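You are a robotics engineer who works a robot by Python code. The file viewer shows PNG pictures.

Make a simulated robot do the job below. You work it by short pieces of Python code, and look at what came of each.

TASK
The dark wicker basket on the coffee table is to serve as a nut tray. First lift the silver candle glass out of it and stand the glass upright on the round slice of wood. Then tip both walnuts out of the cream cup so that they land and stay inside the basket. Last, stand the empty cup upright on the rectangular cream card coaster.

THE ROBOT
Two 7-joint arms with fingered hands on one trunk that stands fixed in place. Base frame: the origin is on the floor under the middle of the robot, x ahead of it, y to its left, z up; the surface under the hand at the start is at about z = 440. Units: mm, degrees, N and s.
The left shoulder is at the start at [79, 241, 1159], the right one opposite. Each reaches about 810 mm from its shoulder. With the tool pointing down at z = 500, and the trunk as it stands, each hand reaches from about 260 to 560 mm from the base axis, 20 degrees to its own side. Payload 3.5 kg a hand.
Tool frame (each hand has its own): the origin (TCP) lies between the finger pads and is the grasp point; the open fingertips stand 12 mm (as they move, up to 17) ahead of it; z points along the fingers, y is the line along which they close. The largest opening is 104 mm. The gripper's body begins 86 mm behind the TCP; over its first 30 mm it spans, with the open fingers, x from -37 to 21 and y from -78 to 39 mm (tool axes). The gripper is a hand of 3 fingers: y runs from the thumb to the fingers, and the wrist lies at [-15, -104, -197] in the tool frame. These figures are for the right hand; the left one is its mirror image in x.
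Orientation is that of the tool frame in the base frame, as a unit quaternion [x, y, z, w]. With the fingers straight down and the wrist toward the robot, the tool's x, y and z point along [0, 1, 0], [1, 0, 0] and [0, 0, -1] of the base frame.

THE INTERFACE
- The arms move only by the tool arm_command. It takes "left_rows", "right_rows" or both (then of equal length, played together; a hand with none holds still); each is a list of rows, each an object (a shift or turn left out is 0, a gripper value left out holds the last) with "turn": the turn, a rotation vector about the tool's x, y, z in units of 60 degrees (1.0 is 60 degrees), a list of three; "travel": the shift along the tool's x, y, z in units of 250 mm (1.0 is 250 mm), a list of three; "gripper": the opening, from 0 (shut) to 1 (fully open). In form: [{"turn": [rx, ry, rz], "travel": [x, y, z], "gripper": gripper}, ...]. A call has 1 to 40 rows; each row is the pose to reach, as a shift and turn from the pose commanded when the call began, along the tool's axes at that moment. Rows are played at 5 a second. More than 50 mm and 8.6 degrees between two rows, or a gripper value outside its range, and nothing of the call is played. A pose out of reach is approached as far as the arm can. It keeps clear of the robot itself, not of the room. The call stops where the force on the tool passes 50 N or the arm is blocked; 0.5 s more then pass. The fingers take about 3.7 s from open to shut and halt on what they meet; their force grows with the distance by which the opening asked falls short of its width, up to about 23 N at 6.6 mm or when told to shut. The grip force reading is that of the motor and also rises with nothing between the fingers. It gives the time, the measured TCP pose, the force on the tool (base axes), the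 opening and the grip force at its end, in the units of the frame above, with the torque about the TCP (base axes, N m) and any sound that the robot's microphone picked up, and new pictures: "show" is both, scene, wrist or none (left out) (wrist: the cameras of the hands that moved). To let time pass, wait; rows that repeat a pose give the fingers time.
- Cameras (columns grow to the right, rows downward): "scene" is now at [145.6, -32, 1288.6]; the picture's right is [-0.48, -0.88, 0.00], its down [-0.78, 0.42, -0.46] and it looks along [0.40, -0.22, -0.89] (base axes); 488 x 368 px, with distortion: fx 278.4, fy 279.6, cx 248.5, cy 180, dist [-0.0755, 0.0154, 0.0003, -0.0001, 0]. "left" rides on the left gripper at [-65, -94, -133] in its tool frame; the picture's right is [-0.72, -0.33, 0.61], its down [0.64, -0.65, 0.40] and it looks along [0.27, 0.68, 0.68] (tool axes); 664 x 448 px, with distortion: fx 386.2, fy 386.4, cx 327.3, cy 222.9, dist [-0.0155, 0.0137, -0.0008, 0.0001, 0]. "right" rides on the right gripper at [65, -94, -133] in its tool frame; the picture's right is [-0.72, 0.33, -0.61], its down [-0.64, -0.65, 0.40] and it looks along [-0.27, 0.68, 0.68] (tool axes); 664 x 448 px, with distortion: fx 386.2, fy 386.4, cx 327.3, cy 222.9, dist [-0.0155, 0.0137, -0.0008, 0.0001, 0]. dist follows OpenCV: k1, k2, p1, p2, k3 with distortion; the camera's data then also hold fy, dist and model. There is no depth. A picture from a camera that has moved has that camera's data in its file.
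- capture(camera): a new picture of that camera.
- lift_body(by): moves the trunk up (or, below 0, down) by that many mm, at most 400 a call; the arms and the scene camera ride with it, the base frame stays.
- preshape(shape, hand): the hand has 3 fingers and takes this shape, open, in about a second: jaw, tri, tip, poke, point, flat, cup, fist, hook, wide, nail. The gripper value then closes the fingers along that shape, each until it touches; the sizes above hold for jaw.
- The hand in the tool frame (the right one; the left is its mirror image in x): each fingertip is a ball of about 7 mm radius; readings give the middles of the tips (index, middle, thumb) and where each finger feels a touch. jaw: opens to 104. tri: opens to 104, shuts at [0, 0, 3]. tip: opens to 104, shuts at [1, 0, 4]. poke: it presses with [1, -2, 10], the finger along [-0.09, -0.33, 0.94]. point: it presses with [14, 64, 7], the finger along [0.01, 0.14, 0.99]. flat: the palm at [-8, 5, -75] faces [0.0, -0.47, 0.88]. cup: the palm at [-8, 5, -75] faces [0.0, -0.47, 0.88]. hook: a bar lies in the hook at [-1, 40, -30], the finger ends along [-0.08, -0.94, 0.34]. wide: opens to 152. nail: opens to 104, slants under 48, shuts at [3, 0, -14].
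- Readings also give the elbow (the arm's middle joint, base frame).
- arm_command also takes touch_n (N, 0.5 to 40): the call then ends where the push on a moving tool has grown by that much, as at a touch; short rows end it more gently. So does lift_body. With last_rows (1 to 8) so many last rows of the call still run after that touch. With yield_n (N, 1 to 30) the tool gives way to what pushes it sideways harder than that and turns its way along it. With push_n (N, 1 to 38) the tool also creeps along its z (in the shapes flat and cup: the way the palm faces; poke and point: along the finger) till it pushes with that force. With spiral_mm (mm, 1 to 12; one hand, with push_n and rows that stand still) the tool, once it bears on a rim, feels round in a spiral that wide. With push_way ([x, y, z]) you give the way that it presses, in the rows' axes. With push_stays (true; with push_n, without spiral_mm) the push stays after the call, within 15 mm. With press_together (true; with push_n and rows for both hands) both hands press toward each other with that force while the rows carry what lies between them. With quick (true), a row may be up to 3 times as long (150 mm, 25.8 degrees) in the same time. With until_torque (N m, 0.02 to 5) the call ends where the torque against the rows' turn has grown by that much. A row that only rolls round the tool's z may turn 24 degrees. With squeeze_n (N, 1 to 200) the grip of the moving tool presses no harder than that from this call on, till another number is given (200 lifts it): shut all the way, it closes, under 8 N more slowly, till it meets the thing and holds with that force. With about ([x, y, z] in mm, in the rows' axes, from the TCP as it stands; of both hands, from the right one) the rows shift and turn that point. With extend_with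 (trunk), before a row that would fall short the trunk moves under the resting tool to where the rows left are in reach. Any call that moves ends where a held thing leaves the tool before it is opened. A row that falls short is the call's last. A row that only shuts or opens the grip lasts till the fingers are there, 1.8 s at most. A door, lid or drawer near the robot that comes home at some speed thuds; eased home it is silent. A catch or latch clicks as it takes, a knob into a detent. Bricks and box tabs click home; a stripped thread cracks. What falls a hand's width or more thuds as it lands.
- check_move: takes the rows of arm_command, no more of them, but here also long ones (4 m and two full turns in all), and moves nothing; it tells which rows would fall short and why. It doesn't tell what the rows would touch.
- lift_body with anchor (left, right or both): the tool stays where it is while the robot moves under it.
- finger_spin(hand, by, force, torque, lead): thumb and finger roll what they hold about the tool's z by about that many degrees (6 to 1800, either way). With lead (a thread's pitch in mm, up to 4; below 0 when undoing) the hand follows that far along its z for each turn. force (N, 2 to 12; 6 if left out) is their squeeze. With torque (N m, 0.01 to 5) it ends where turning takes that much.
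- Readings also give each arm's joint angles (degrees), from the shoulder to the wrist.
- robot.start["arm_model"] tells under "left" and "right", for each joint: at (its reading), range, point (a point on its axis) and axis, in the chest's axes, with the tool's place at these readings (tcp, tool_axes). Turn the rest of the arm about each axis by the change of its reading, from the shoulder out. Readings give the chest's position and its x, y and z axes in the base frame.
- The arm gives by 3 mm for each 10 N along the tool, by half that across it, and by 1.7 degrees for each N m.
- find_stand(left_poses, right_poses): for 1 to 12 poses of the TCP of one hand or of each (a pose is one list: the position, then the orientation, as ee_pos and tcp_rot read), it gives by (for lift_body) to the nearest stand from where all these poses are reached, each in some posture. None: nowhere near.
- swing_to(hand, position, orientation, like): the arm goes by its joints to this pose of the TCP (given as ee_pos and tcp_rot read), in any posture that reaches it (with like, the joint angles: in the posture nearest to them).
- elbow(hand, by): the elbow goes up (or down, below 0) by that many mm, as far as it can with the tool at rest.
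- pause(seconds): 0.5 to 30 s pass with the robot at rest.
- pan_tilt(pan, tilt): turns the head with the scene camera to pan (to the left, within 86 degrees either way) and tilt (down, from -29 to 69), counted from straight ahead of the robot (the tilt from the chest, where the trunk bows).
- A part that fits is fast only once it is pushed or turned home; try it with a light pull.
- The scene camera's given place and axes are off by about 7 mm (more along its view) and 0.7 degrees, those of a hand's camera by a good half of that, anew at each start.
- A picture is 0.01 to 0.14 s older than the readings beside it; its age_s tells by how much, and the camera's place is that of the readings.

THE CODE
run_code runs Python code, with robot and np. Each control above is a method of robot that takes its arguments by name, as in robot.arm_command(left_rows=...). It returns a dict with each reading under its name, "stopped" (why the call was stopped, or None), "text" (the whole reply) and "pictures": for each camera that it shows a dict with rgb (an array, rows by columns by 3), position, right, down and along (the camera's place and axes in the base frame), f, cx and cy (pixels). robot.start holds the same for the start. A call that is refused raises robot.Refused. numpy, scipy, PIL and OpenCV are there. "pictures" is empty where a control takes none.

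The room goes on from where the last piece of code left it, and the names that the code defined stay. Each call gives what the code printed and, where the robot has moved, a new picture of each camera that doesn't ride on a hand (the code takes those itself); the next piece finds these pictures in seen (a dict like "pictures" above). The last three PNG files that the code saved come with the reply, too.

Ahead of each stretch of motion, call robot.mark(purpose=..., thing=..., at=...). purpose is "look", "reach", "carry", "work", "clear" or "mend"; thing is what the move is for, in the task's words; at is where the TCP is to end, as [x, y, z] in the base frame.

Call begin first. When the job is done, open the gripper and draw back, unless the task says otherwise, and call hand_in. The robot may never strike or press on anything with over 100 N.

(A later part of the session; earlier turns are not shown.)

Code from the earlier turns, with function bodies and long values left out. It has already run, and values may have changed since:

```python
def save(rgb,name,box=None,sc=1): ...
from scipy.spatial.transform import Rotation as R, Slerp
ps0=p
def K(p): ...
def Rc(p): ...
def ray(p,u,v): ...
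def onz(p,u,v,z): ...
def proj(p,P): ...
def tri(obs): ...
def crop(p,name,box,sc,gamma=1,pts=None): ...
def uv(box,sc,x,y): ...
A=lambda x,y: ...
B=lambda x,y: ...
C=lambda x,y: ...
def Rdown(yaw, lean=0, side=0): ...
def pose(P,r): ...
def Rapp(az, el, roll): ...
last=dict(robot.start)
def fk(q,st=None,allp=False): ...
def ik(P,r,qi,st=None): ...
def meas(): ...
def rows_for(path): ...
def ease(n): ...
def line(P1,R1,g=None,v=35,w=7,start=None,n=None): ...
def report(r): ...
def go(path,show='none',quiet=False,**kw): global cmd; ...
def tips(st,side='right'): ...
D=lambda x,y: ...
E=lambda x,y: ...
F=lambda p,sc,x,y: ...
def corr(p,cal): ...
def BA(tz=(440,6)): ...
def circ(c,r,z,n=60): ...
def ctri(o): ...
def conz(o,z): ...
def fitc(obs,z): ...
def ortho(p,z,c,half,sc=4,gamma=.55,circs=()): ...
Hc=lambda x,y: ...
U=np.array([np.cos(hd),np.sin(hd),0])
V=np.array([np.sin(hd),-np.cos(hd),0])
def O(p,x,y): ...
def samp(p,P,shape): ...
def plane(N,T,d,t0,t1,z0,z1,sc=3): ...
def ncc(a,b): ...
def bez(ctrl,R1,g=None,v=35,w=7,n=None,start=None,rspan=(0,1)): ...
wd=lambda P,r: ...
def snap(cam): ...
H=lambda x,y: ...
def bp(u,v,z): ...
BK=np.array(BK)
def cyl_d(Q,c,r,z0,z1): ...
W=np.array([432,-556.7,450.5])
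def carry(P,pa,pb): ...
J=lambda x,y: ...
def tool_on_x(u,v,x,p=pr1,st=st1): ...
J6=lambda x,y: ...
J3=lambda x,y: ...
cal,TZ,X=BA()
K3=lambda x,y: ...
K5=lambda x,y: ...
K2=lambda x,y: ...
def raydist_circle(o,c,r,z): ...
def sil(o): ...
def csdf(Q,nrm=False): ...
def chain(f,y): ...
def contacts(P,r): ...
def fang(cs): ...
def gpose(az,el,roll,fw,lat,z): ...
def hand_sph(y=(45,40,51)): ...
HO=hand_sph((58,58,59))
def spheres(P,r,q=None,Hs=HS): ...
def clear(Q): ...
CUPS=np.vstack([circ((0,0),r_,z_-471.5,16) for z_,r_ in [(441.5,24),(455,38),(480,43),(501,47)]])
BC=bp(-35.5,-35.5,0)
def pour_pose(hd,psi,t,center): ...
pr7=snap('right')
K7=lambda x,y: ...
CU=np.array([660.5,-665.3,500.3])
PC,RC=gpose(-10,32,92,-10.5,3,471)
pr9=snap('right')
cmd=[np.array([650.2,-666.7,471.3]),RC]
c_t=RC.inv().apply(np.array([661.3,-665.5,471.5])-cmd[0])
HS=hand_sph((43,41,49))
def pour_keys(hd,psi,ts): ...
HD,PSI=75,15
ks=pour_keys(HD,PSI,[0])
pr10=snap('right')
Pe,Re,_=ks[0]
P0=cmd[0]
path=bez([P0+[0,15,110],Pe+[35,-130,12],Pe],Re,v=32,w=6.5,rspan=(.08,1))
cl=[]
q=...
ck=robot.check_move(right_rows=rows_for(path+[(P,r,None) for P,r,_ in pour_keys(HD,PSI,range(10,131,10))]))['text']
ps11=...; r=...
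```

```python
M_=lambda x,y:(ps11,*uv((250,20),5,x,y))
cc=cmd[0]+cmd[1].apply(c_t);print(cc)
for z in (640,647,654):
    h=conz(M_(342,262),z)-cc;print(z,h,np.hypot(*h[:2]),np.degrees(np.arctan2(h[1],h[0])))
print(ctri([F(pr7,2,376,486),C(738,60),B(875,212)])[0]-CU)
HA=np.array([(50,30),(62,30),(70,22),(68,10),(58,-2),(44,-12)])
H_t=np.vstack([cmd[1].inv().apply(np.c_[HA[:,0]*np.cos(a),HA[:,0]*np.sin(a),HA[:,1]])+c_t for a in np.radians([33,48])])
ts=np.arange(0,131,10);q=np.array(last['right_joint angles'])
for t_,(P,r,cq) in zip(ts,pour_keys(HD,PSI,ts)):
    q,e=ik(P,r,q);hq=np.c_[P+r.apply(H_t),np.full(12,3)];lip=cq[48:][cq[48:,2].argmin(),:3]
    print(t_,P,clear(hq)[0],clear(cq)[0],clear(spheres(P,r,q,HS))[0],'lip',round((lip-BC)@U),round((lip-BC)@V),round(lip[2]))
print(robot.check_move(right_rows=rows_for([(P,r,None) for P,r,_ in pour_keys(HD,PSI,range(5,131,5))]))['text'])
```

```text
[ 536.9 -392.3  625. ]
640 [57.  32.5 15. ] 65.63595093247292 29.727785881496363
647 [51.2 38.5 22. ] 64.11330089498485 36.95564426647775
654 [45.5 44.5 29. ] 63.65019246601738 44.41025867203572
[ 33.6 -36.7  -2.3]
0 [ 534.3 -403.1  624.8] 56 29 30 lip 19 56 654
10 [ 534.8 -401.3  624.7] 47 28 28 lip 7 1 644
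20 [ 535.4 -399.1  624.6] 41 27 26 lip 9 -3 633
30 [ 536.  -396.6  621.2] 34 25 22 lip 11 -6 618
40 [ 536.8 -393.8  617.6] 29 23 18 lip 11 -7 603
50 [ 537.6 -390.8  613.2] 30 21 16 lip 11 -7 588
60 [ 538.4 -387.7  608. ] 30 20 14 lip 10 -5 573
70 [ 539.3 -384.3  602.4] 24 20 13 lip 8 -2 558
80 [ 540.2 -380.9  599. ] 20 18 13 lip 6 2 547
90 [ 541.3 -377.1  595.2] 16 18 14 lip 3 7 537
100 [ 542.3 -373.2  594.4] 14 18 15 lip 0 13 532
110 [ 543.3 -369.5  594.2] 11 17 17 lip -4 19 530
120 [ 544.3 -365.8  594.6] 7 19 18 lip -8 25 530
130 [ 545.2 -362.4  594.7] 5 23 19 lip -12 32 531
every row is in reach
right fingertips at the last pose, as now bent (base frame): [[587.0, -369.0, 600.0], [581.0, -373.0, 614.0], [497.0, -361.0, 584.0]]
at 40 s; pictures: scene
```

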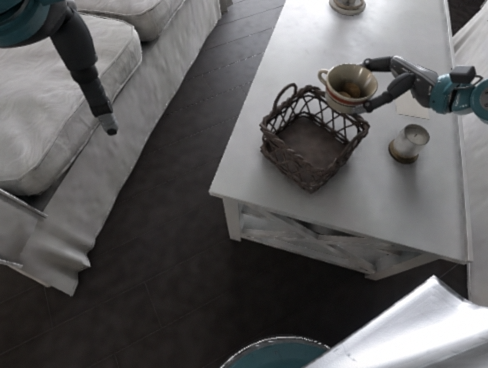

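```python
H_t=np.vstack([cmd[1].inv().apply(np.c_[HA[:,0]*np.cos(a),HA[:,0]*np.sin(a),HA[:,1]])+c_t for a in np.radians([22,40])])
def pk(ts): return [(P-V*np.interp(t_,[40,105,130],[0,8,14]),r,None) for t_,(P,r,_) in zip(ts,pour_keys(HD,PSI,ts))]
CT=np.vstack([c_t+RC.inv().apply(CUPS),H_t]);HALL=np.vstack([HS,np.c_[CT,np.full(len(CT),1)]])
ts=[2,6,12,19,26,33,40,47,54,60,65,70,74,78,82,86,90,94,98,101,104,106,107]
path=pk(ts);cl=[clear(spheres(P,r,None,HALL))[0] for P,r,_ in path]
ck=robot.check_move(right_rows=rows_for(path))['text'];print(cl,ck)
if ck.startswith('every row') and min(cl)>8:
    robot.mark(purpose='work',thing='walnuts in the cream cup',at=path[-1][0].tolist())
    r=go(path)
    st12=dict(last);pr12=snap('right');ps12=snap('scene')
    crop(corr(pr12,cal),'a.png',(0,0,664,448),2,0.6,[(np.array([carry(x,pr9,pr12) for x in circ(CU,44,500.1)]),(255,0,0))])
    crop(corr(ps12,cal),'b.png',(230,20,468,220),5,0.7)
```

```text
[28, 28, 27, 26, 23, 21, 18, 16, 15, 14, 13, 13, 13, 13, 13, 13, 14, 14, 15, 15, 16, 16, 16] every row is in reach
right fingertips at the last pose, as now bent (base frame): [[582.0, -371.0, 601.0], [575.0, -380.0, 612.0], [494.0, -355.0, 580.0]]
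time: 45.2
left_ee_pos: [566.5, -1.1, 791.4]
left_tcp_rot: [0.707, 0.707, -0.001, 0.0]
left_contact_force: [0.8, -0.6, -0.1]
left_ft_torque: [-0.02, 0.01, 0.01]
left_grip_width: 103.4
left_finger_force: 0.1
left_shape: jaw
left_fingertips: [[-6.2, 57.9, 3.4], [10.5, 59.1, 3.8], [-0.3, -59.2, 1.9]]
left_joint angles: [112.1, 10.7, -66.3, 113.2, 53.0, -115.3, 84.9]
left_elbow: [488.3, 270.3, 877.5]
right_ee_pos: [539.3, -362.4, 594.9]
right_tcp_rot: [0.735, 0.523, -0.239, 0.359]
right_contact_force: [0.7, -0.1, -1.9]
right_ft_torque: [0.05, -0.01, 0.0]
right_grip_width: 77.4
right_finger_force: 12.2
right_shape: jaw
right_fingertips: [[5.5, 42.8, 3.9], [-11.9, 40.9, 3.7], [0.2, -49.2, 3.2]]
right_touch: [[5.9, 38.5, 3.9], [-11.4, 35.8, 4.4], [1.4, -43.8, -0.8]]
right_joint angles: [44.9, 42.5, -49.4, 125.7, -32.2, -112.8, 37.2]
right_elbow: [274.2, -426.4, 675.1]
right joints allow a turn about the tool's z of: [140.0, -240.0]
trunk travel left (down, up): [-1.0, 753.0]
chest position: [169.7, -0.5, 906.7]
chest axes: [[0.8815, 0.0, -0.4722], [0.0, 1.0, 0.0001], [0.4722, -0.0001, 0.8815]]
head pan, tilt: [-28.5, 62.7]
heard: thud, thud
at 46 s; pictures: scene, a.png, b.png
```

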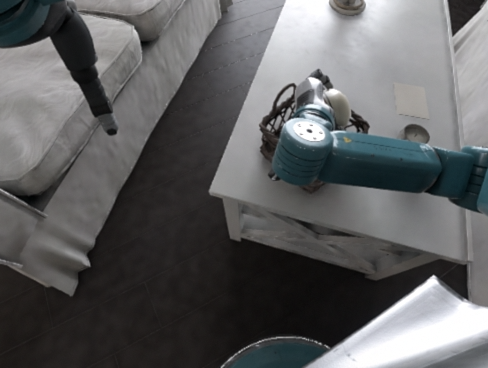

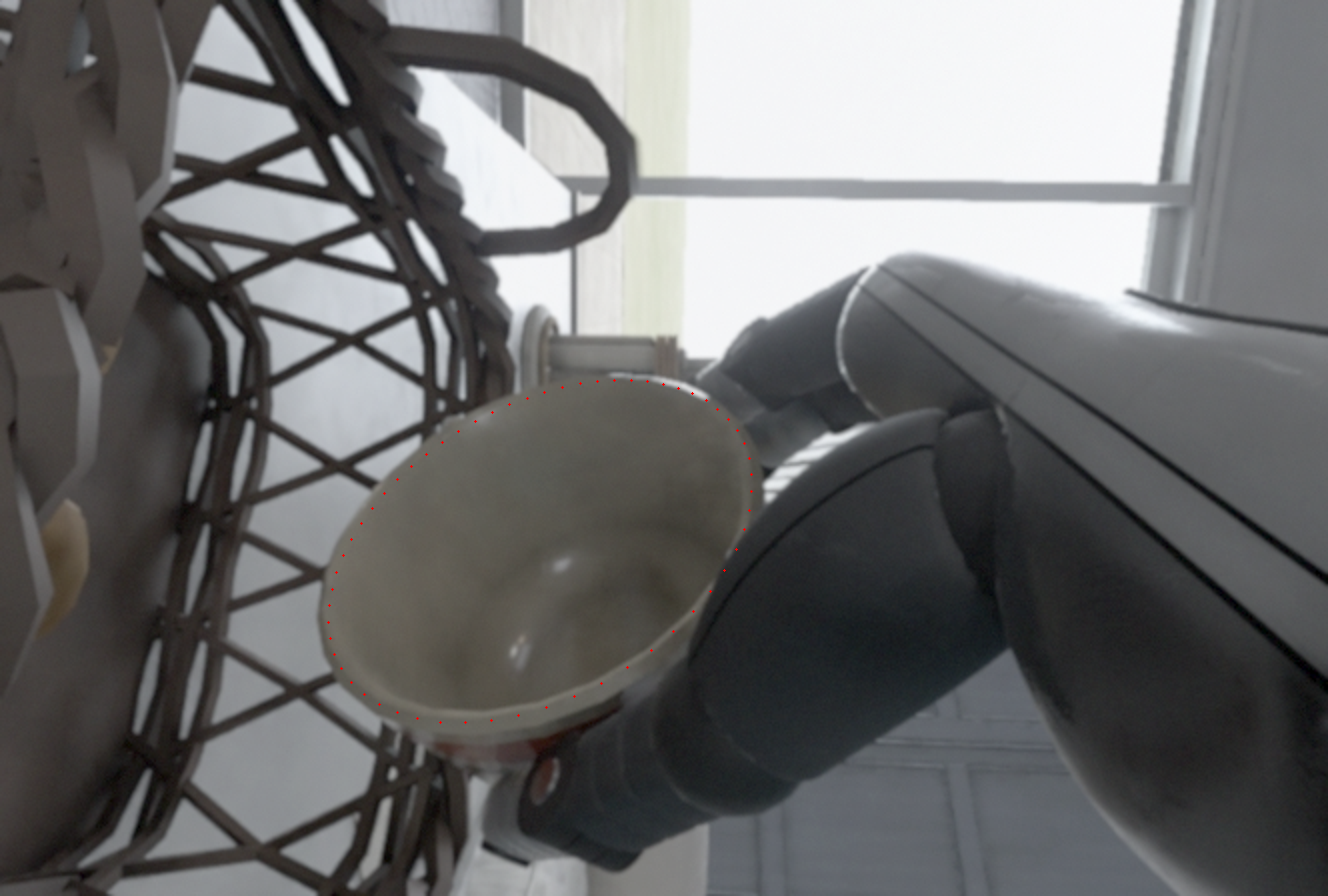

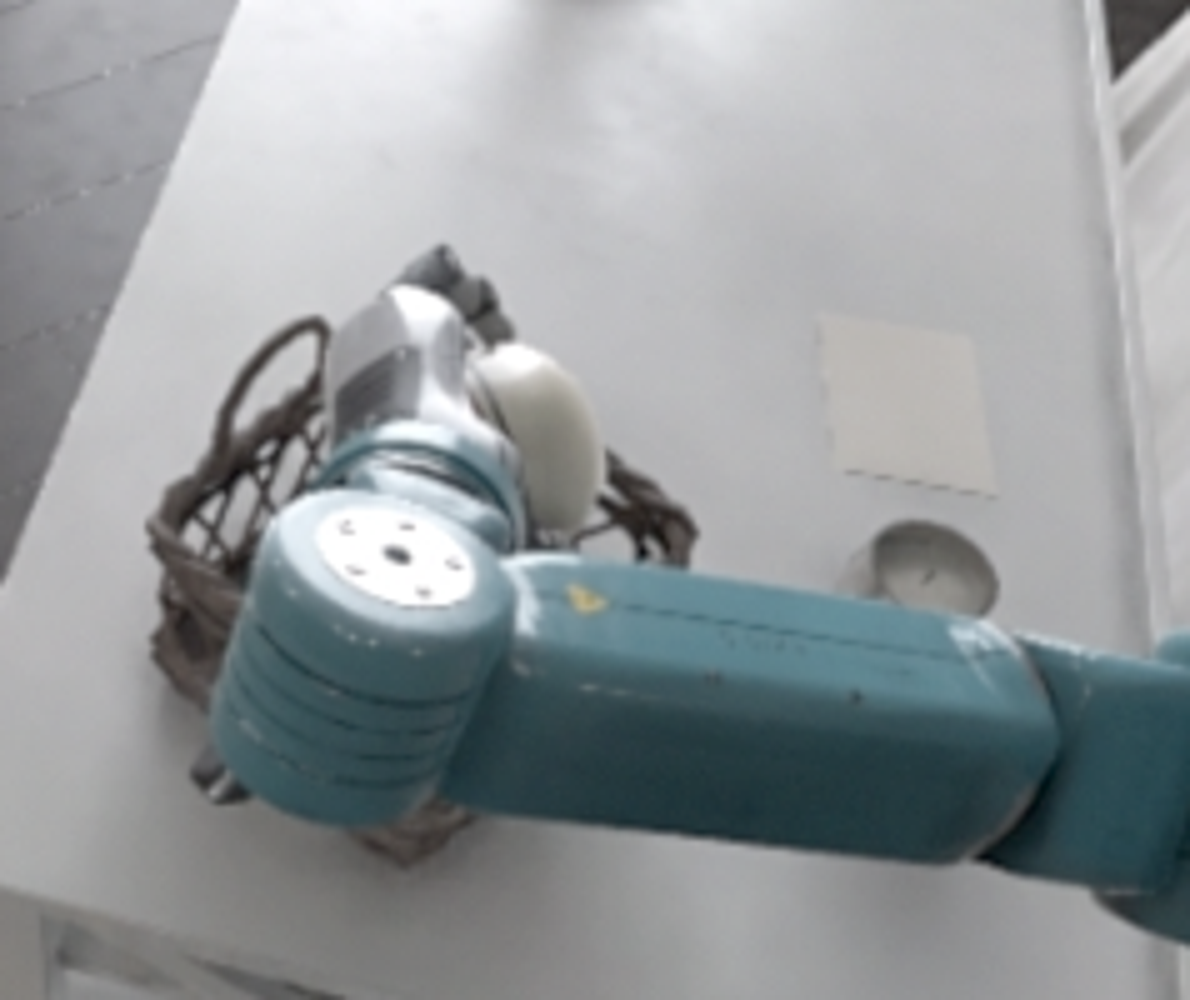

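```python
print(conz(F(pr12,2,45,565),465),conz(F(pr12,2,85,355),465),BC)
CO=np.array([548.9,-702.2,443.5])
RF=R.from_euler('z',19,degrees=True)*RC;PF=np.array([CO[0],CO[1],473.3])-RF.apply(c_t)
P0,R0=cmd
for ctrl,rs in [([P0+[0,0,130],PF+[50,110,220],PF+[0,0,22]],(0,.85)),([P0+[10,0,120],PF+[90,130,200],PF+[0,0,22]],(0,.8)),([P0+[5,0,130],[640,-480,650],PF+[0,10,160],PF+[0,0,22]],(0,.8))]:
    path=bez(ctrl,RF,v=36,w=8,rspan=rs)
    q=np.array(last['right_joint angles']);cl=[]
    for P,r,g in path:
        q,e=ik(P,r,q);cl.append((round(wd(P,r)),min(clear(spheres(P,r,q,HALL)))))
    print(len(path),cl,q,robot.check_move(right_rows=rows_for(path+[(PF-[0,0,5],RF,None)]))['text'])
```

```text
[ 537.4 -357.7  465. ] [ 581.9 -338.7  465. ] [ 549.9 -344.     0. ]
27 [(316, 16), (312, 17), (306, 18), (297, 20), (287, 26), (278, 34), (270, 41), (266, 51), (266, 62), (271, 68), (281, 74), (295, 81), (313, 90), (333, 98), (354, 108), (377, 109), (400, 103), (422, 99), (444, 92), (464, 81), (479, 67), (492, 54), (503, 43), (512, 34), (518, 28), (521, 24), (523, 22)] [ 12.4  43.1  25.1  64.   67.  -10.6  50.1] every row is in reach
right fingertips at the last pose, as now bent (base frame): [[551.0, -748.0, 470.0], [542.0, -748.0, 456.0], [534.0, -658.0, 468.0]]
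29 [(317, 17), (313, 17), (308, 19), (301, 21), (294, 26), (287, 30), (281, 34), (279, 40), (279, 49), (284, 56), (291, 60), (302, 66), (315, 74), (331, 81), (349, 90), (368, 101), (388, 112), (408, 110), (427, 101), (446, 88), (463, 76), (476, 67), (488, 56), (499, 46), (507, 38), (514, 31), (519, 26), (522, 23), (523, 22)] [ 9.6 48.  18.1 64.  56.3 -5.5 69.7] every row is in reach
right fingertips at the last pose, as now bent (base frame): [[551.0, -748.0, 470.0], [542.0, -748.0, 456.0], [534.0, -658.0, 468.0]]
29 [(316, 17), (313, 17), (308, 18), (300, 21), (293, 27), (285, 31), (281, 36), (279, 44), (281, 52), (286, 58), (293, 61), (302, 67), (314, 76), (329, 85), (345, 96), (364, 108), (383, 116), (403, 111), (424, 108), (443, 104), (461, 95), (475, 81), (488, 68), (499, 55), (508, 44), (514, 35), (519, 28), (522, 24), (523, 22)] [ 12.1  43.5  24.4  64.   66.7 -10.1  51.3] every row is in reach
right fingertips at the last pose, as now bent (base frame): [[551.0, -748.0, 470.0], [542.0, -748.0, 456.0], [534.0, -658.0, 468.0]]
at 46 s; pictures: scene
```

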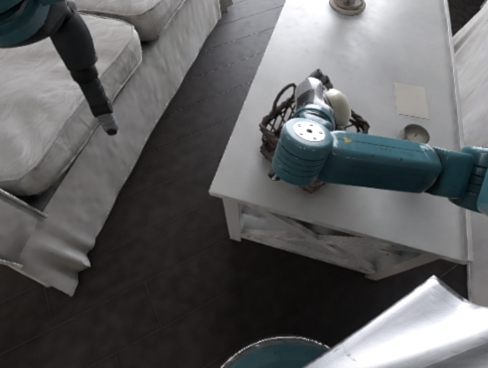

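```python
path=bez([P0+[0,0,130],PF+[50,110,220],PF+[0,0,20]],RF,v=36,w=8,rspan=(0,.85))
robot.mark(purpose='carry',thing='cream cup',at=PF.tolist())
r=go(path,quiet=True);report(r);print(cmd[0],r['text'].split('\n')[-1])
st13=dict(last);pr13=snap('right');ps13=snap('scene')
print('cup rim centre',carry(CU,pr9,pr13))
cq=np.array([X[k] for k in('c1','c2','c3','c4')])
crop(corr(pr13,cal),'a.png',(0,0,664,448),2,0.7,[(np.array([carry(x,pr9,pr13) for x in circ(CU,44,500.1)]),(255,0,0)),(cq,(0,255,0))])
crop(corr(ps13,cal),'b.png',(250,20,488,220),5,0.7)
```

```text
t 51.6 stopped None
   right_ee_pos [538.1, -707.5, 492.8]
   right_tcp_rot [0.873, 0.055, 0.482, -0.045]
   right_contact_force [-0.1, -0.5, -1.6]
   right_ft_torque [0.0, 0.03, -0.01]
   right_grip_width 78.1
   right_finger_force 11.9
   right_shape jaw
   right_fingertips [[5.5, 42.8, 3.9], [-10.9, 40.3, 3.5], [0.2, -49.2, 3.2]]
   right_touch [[6.3, 37.6, 3.9], [-10.9, 35.9, 4.3], [1.3, -44.4, -1.1]]
   right_joint angles [20.1, 33.8, 39.0, 63.3, 66.7, -21.2, 31.2]
   right_elbow [178.5, -422.4, 656.4]
   trunk travel left (down, up) [-1.0, 753.0]
   chest position [169.6, -0.5, 906.8]
   chest axes [[0.8816, 0.0, -0.472], [0.0, 1.0, 0.0001], [0.472, -0.0001, 0.8816]]
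[ 538.8 -706.9  493.1] head pan, tilt: [-28.5, 62.7]
cup rim centre [ 547.  -701.7  521. ]
at 52 s; pictures: scene, a.png, b.png
```

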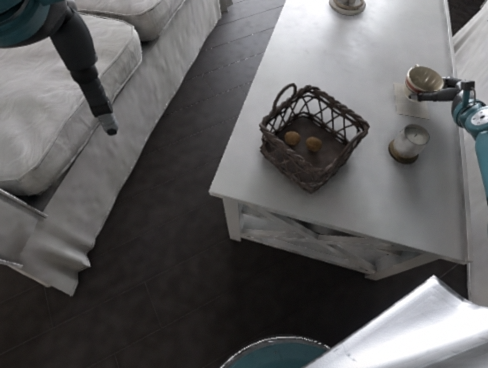

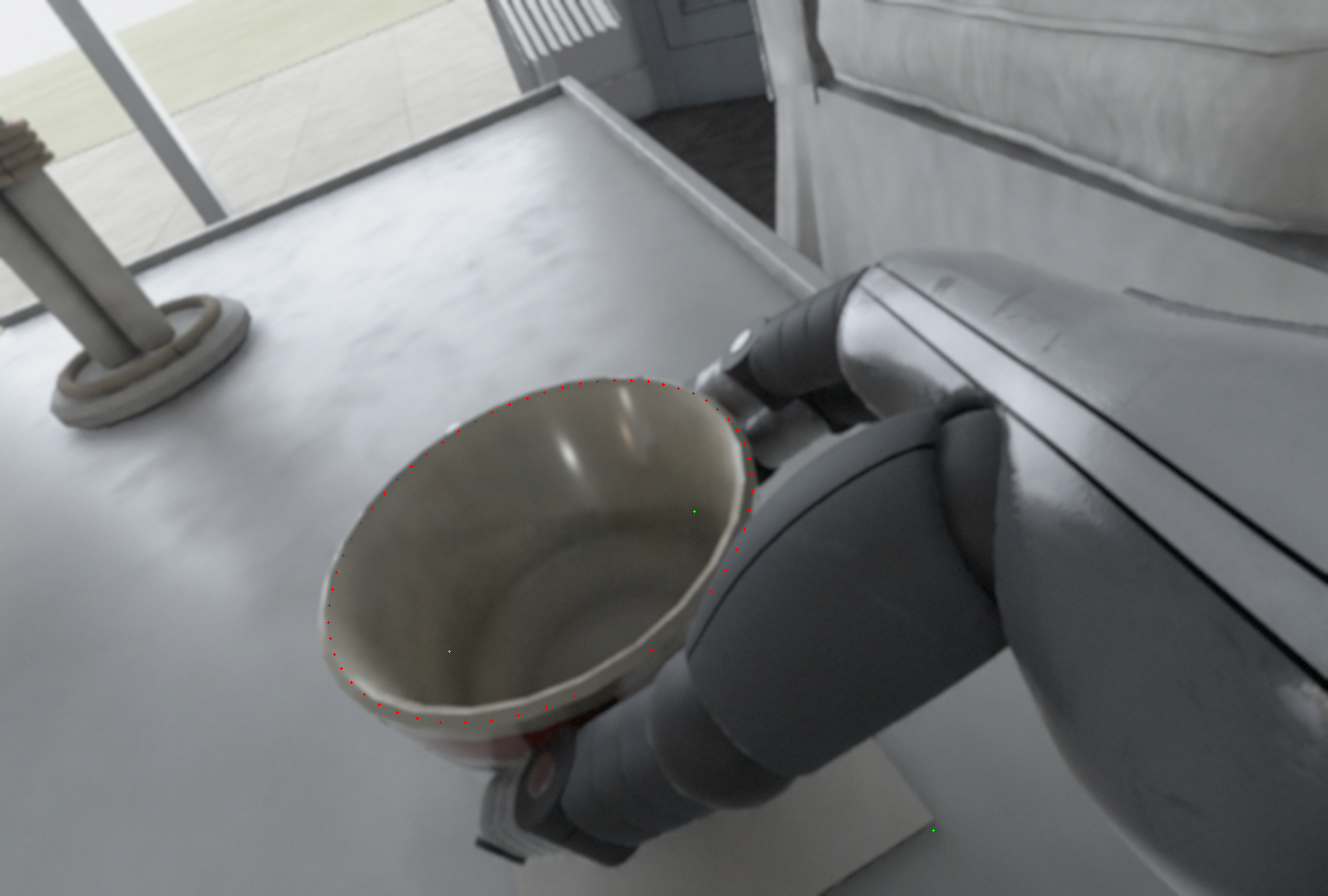

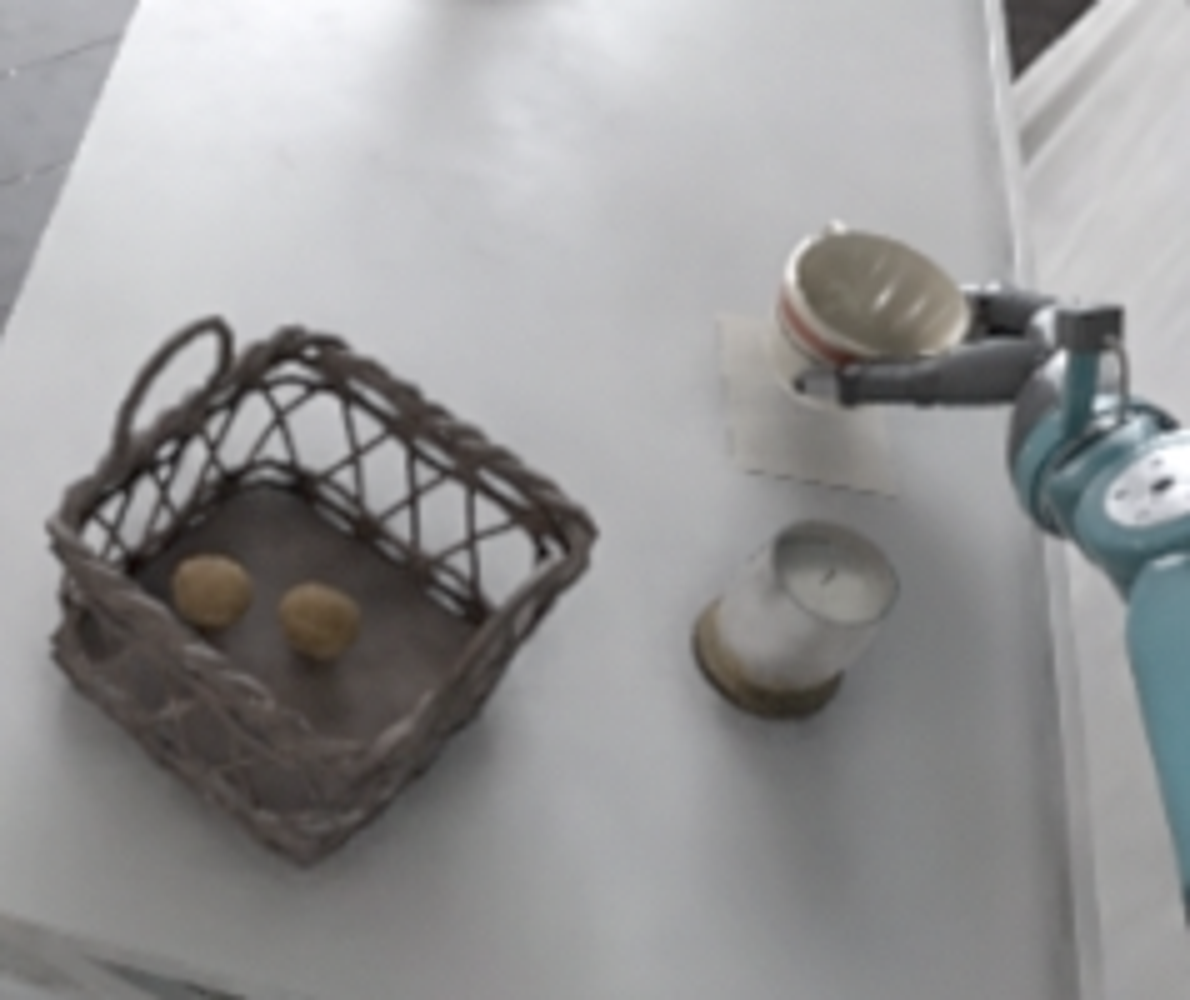

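```python
robot.mark(purpose='carry',thing='cream cup',at=PF.tolist())
P0,R0=cmd
path=[(P0+[min(d/10,1.3),-min(d/20,.6),-d],R0,None) for d in (4,9,13,16,18,20,22,24,26,28)]
r=go(path,touch_n=2.5,quiet=True);report(r)
st14=dict(last);pr14=snap('right');ps14=snap('scene')
print('cup rim centre',carry(CU,pr9,pr14))
crop(corr(pr14,cal),'a.png',(0,0,664,448),1.5,0.7,[(np.array([carry(x,pr9,pr14) for x in circ(CU,44,500.1)]),(255,0,0))])
crop(corr(ps14,cal),'b.png',(370,50,488,170),8,0.7)
P0,R0=cmd;zf=R0.as_matrix()[:,2]
back=bez([P0-70*zf,P0-85*zf+[0,0,95]],R0,g=1.0,v=30)
q=np.array(last['right_joint angles']);CUold=CU.copy();CU=np.array([CO[0],CO[1],502.]);cl=[]
for P,r_,g in back:
    q,e=ik(P,r_,q);cl.append((round(wd(P,r_)),clear(spheres(P,r_,q,HO))[1],round(contacts(P-[0,0,2],r_)[1].min())))
print(back[-1][0],cl,robot.check_move(right_rows=rows_for(back))['text'])
print([conz((ps0,u,v),z) for u,v in[(447,145),(452,135),(445,200)] for z in (600,650)])
```

```text
t 53.9 stopped stopped in row 9 (right hand): the force on the tool changed by as much as was asked; the commanded pose now lies on the row's line, as far along as the tool got
   right_ee_pos [540.9, -707.9, 473.6]
   right_tcp_rot [0.873, 0.055, 0.482, -0.045]
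   right_contact_force [-0.2, 1.1, -0.1]
   right_ft_torque [-0.03, -0.01, 0.03]
   right_grip_width 77.5
   right_finger_force 12.1
   right_shape jaw
   right_fingertips [[5.5, 42.8, 3.9], [-10.9, 40.3, 3.5], [0.2, -49.2, 3.2]]
   right_touch [[7.5, 37.9, 4.6], [-10.5, 35.4, 4.0], [2.1, -43.4, -0.3]]
   right_joint angles [22.7, 34.0, 37.2, 56.8, 77.2, -19.0, 19.2]
   right_elbow [188.2, -425.6, 656.0]
   trunk travel left (down, up) [-1.0, 753.0]
   chest position [169.4, -0.4, 906.9]
   chest axes [[0.8817, 0.0, -0.4718], [0.0, 1.0, 0.0], [0.4718, 0.0, 0.8817]]
cup rim centre [ 549.4 -701.5  501.9]
[ 469.8 -719.1  613.7] [(534, 52, 3), (527, 64, 7), (516, 71, 12), (501, 76, 28), (486, 81, 51), (473, 92, 72), (462, 106, 91), (456, 116, 103), (454, 120, 108)] every row is in reach
right fingertips at the last pose, as now bent (base frame): [[482.0, -761.0, 614.0], [472.0, -760.0, 600.0], [465.0, -671.0, 612.0]]
[array([ 267. , -803.9,  600. ]), array([ 258.1, -747.9,  650. ]), array([ 286.1, -848.7,  600. ]), array([ 275.8, -789.4,  650. ]), array([ 139.3, -657.4,  600. ]), array([ 139.8, -612.2,  650. ])]
at 54 s; pictures: scene, a.png, b.png
```

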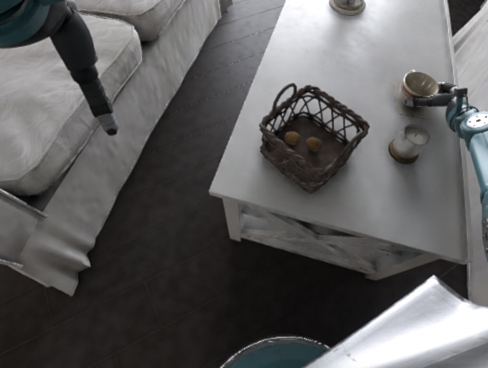

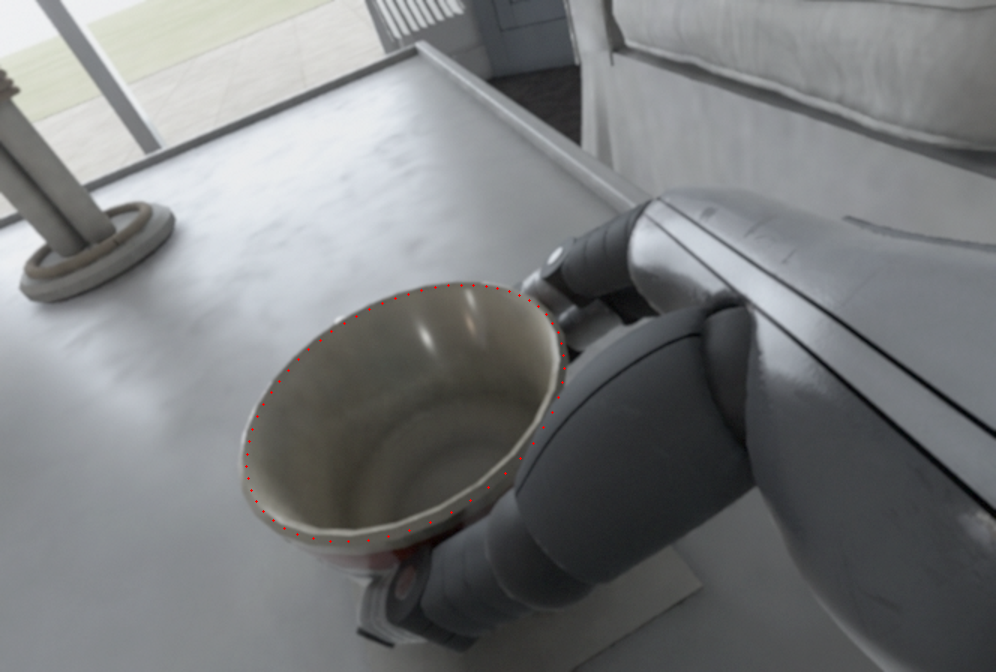

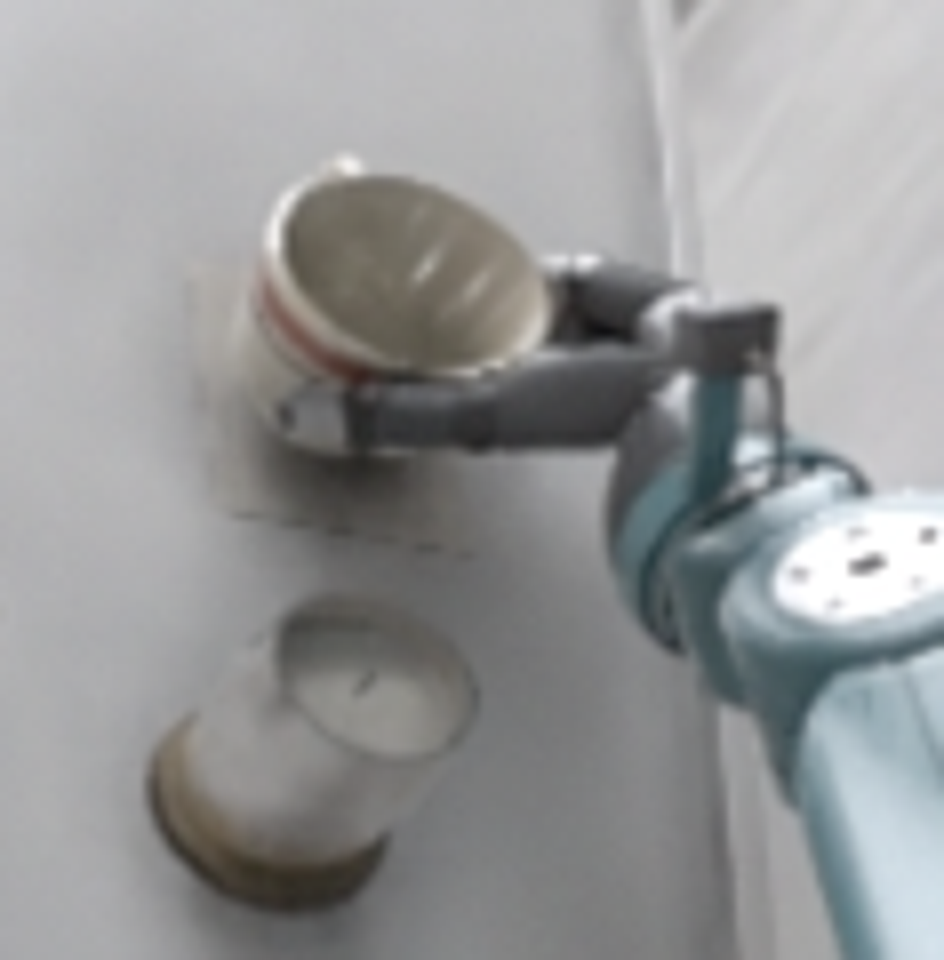

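```python
back=bez([P0-65*zf,P0-75*zf+[0,0,110]],R0,g=1.0,v=30)
robot.mark(purpose='clear',thing='cream cup',at=back[-1][0].tolist())
r=go([(P0,R0,1.0)],quiet=True);print(r['right_grip_width'],r['right_fingertips'],r.get('right_touch'),r['stopped'])
ft=np.array(r['right_fingertips'])
if np.abs(ft[:,1]).min()>53:
    r=go(back,quiet=True)
report(r);print(r['text'].split('\n')[-1])
pr15=snap('right');ps15=snap('scene')
pts=[(circ(CO,45,502),(255,0,0)),(circ(W,29,514),(255,0,0)),(circ(W,36,450.5),(0,255,0)),(cq,(0,255,0))]
crop(corr(pr15,cal),'a.png',(0,0,664,448),1.5,0.7,pts[:1])
crop(corr(ps15,cal),'b.png',(250,20,488,220),5,0.7,pts)
```

```text
98.5 [[6.7, 57.2, 2.9], [-10.7, 58.8, 4.6], [0.6, -58.6, 2.2]] None None
t 57.9 stopped None
   right_ee_pos [477.4, -717.8, 622.2]
   right_tcp_rot [0.873, 0.055, 0.482, -0.045]
   right_contact_force [0.2, 1.1, 0.5]
   right_ft_torque [-0.02, -0.01, 0.03]
   right_grip_width 98.5
   right_finger_force 0.0
   right_shape jaw
   right_fingertips [[6.7, 57.2, 2.9], [-10.7, 58.8, 4.6], [0.6, -58.6, 2.2]]
   right_joint angles [2.9, 35.8, 56.4, 89.7, 56.8, -39.1, 53.8]
   right_elbow [102.9, -433.7, 680.4]
   trunk travel left (down, up) [-1.0, 753.0]
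   chest position [169.5, -0.4, 906.9]
   chest axes [[0.8817, 0.0, -0.4719], [0.0, 1.0, 0.0], [0.4719, 0.0, 0.8817]]
head pan, tilt: [-28.5, 62.7]
at 58 s; pictures: scene, a.png, b.png
```

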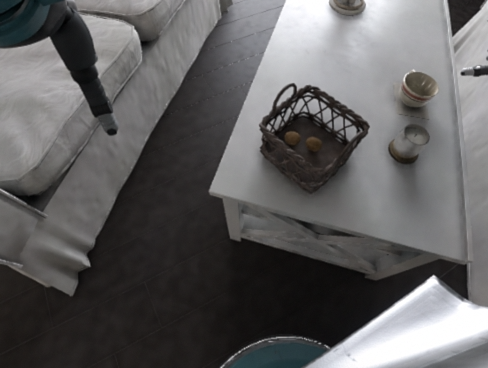

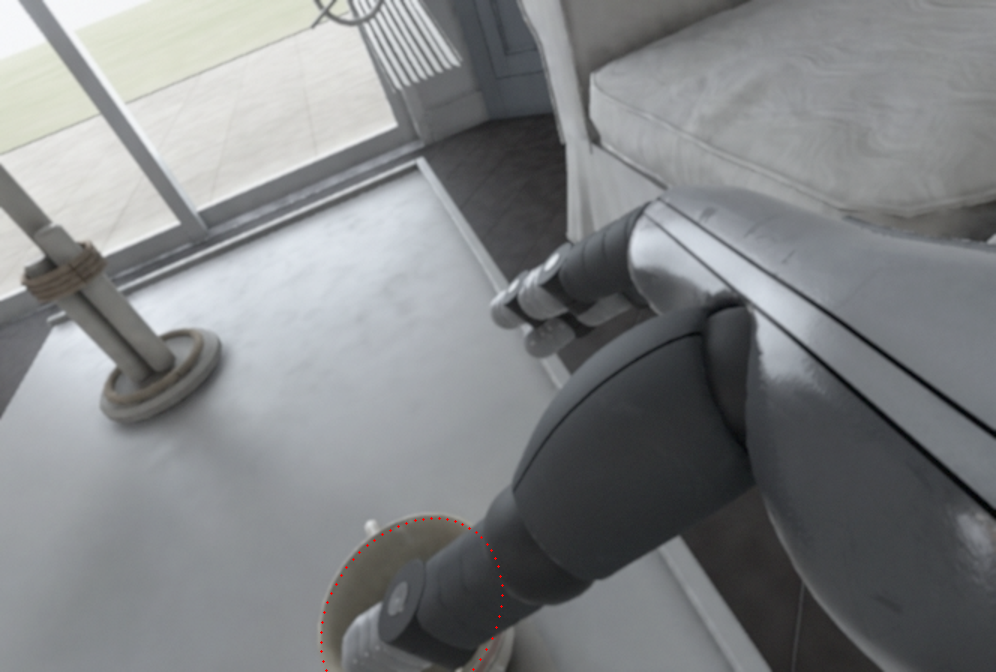

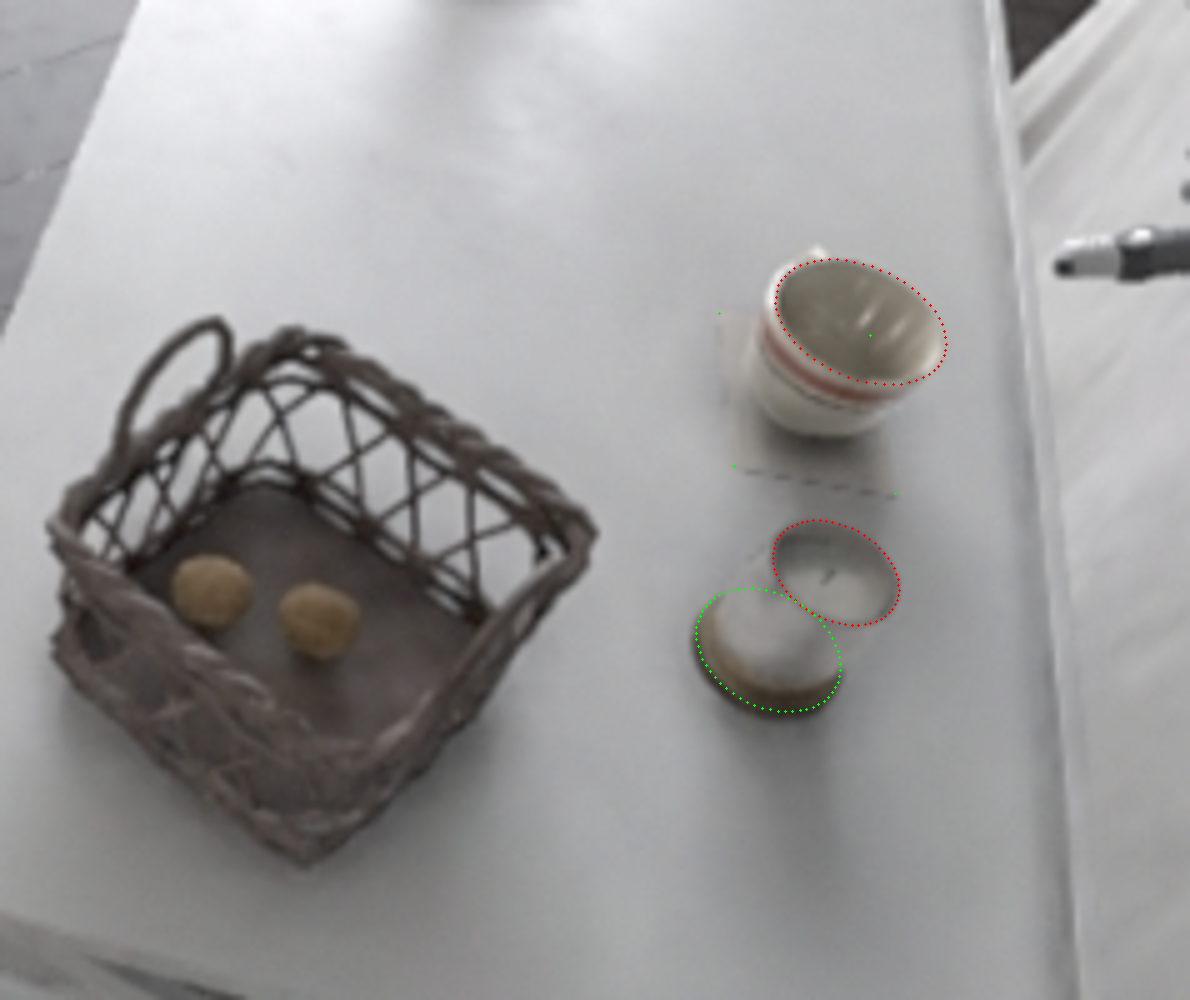

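Request:
hand_in()

```text
Handed in.
```

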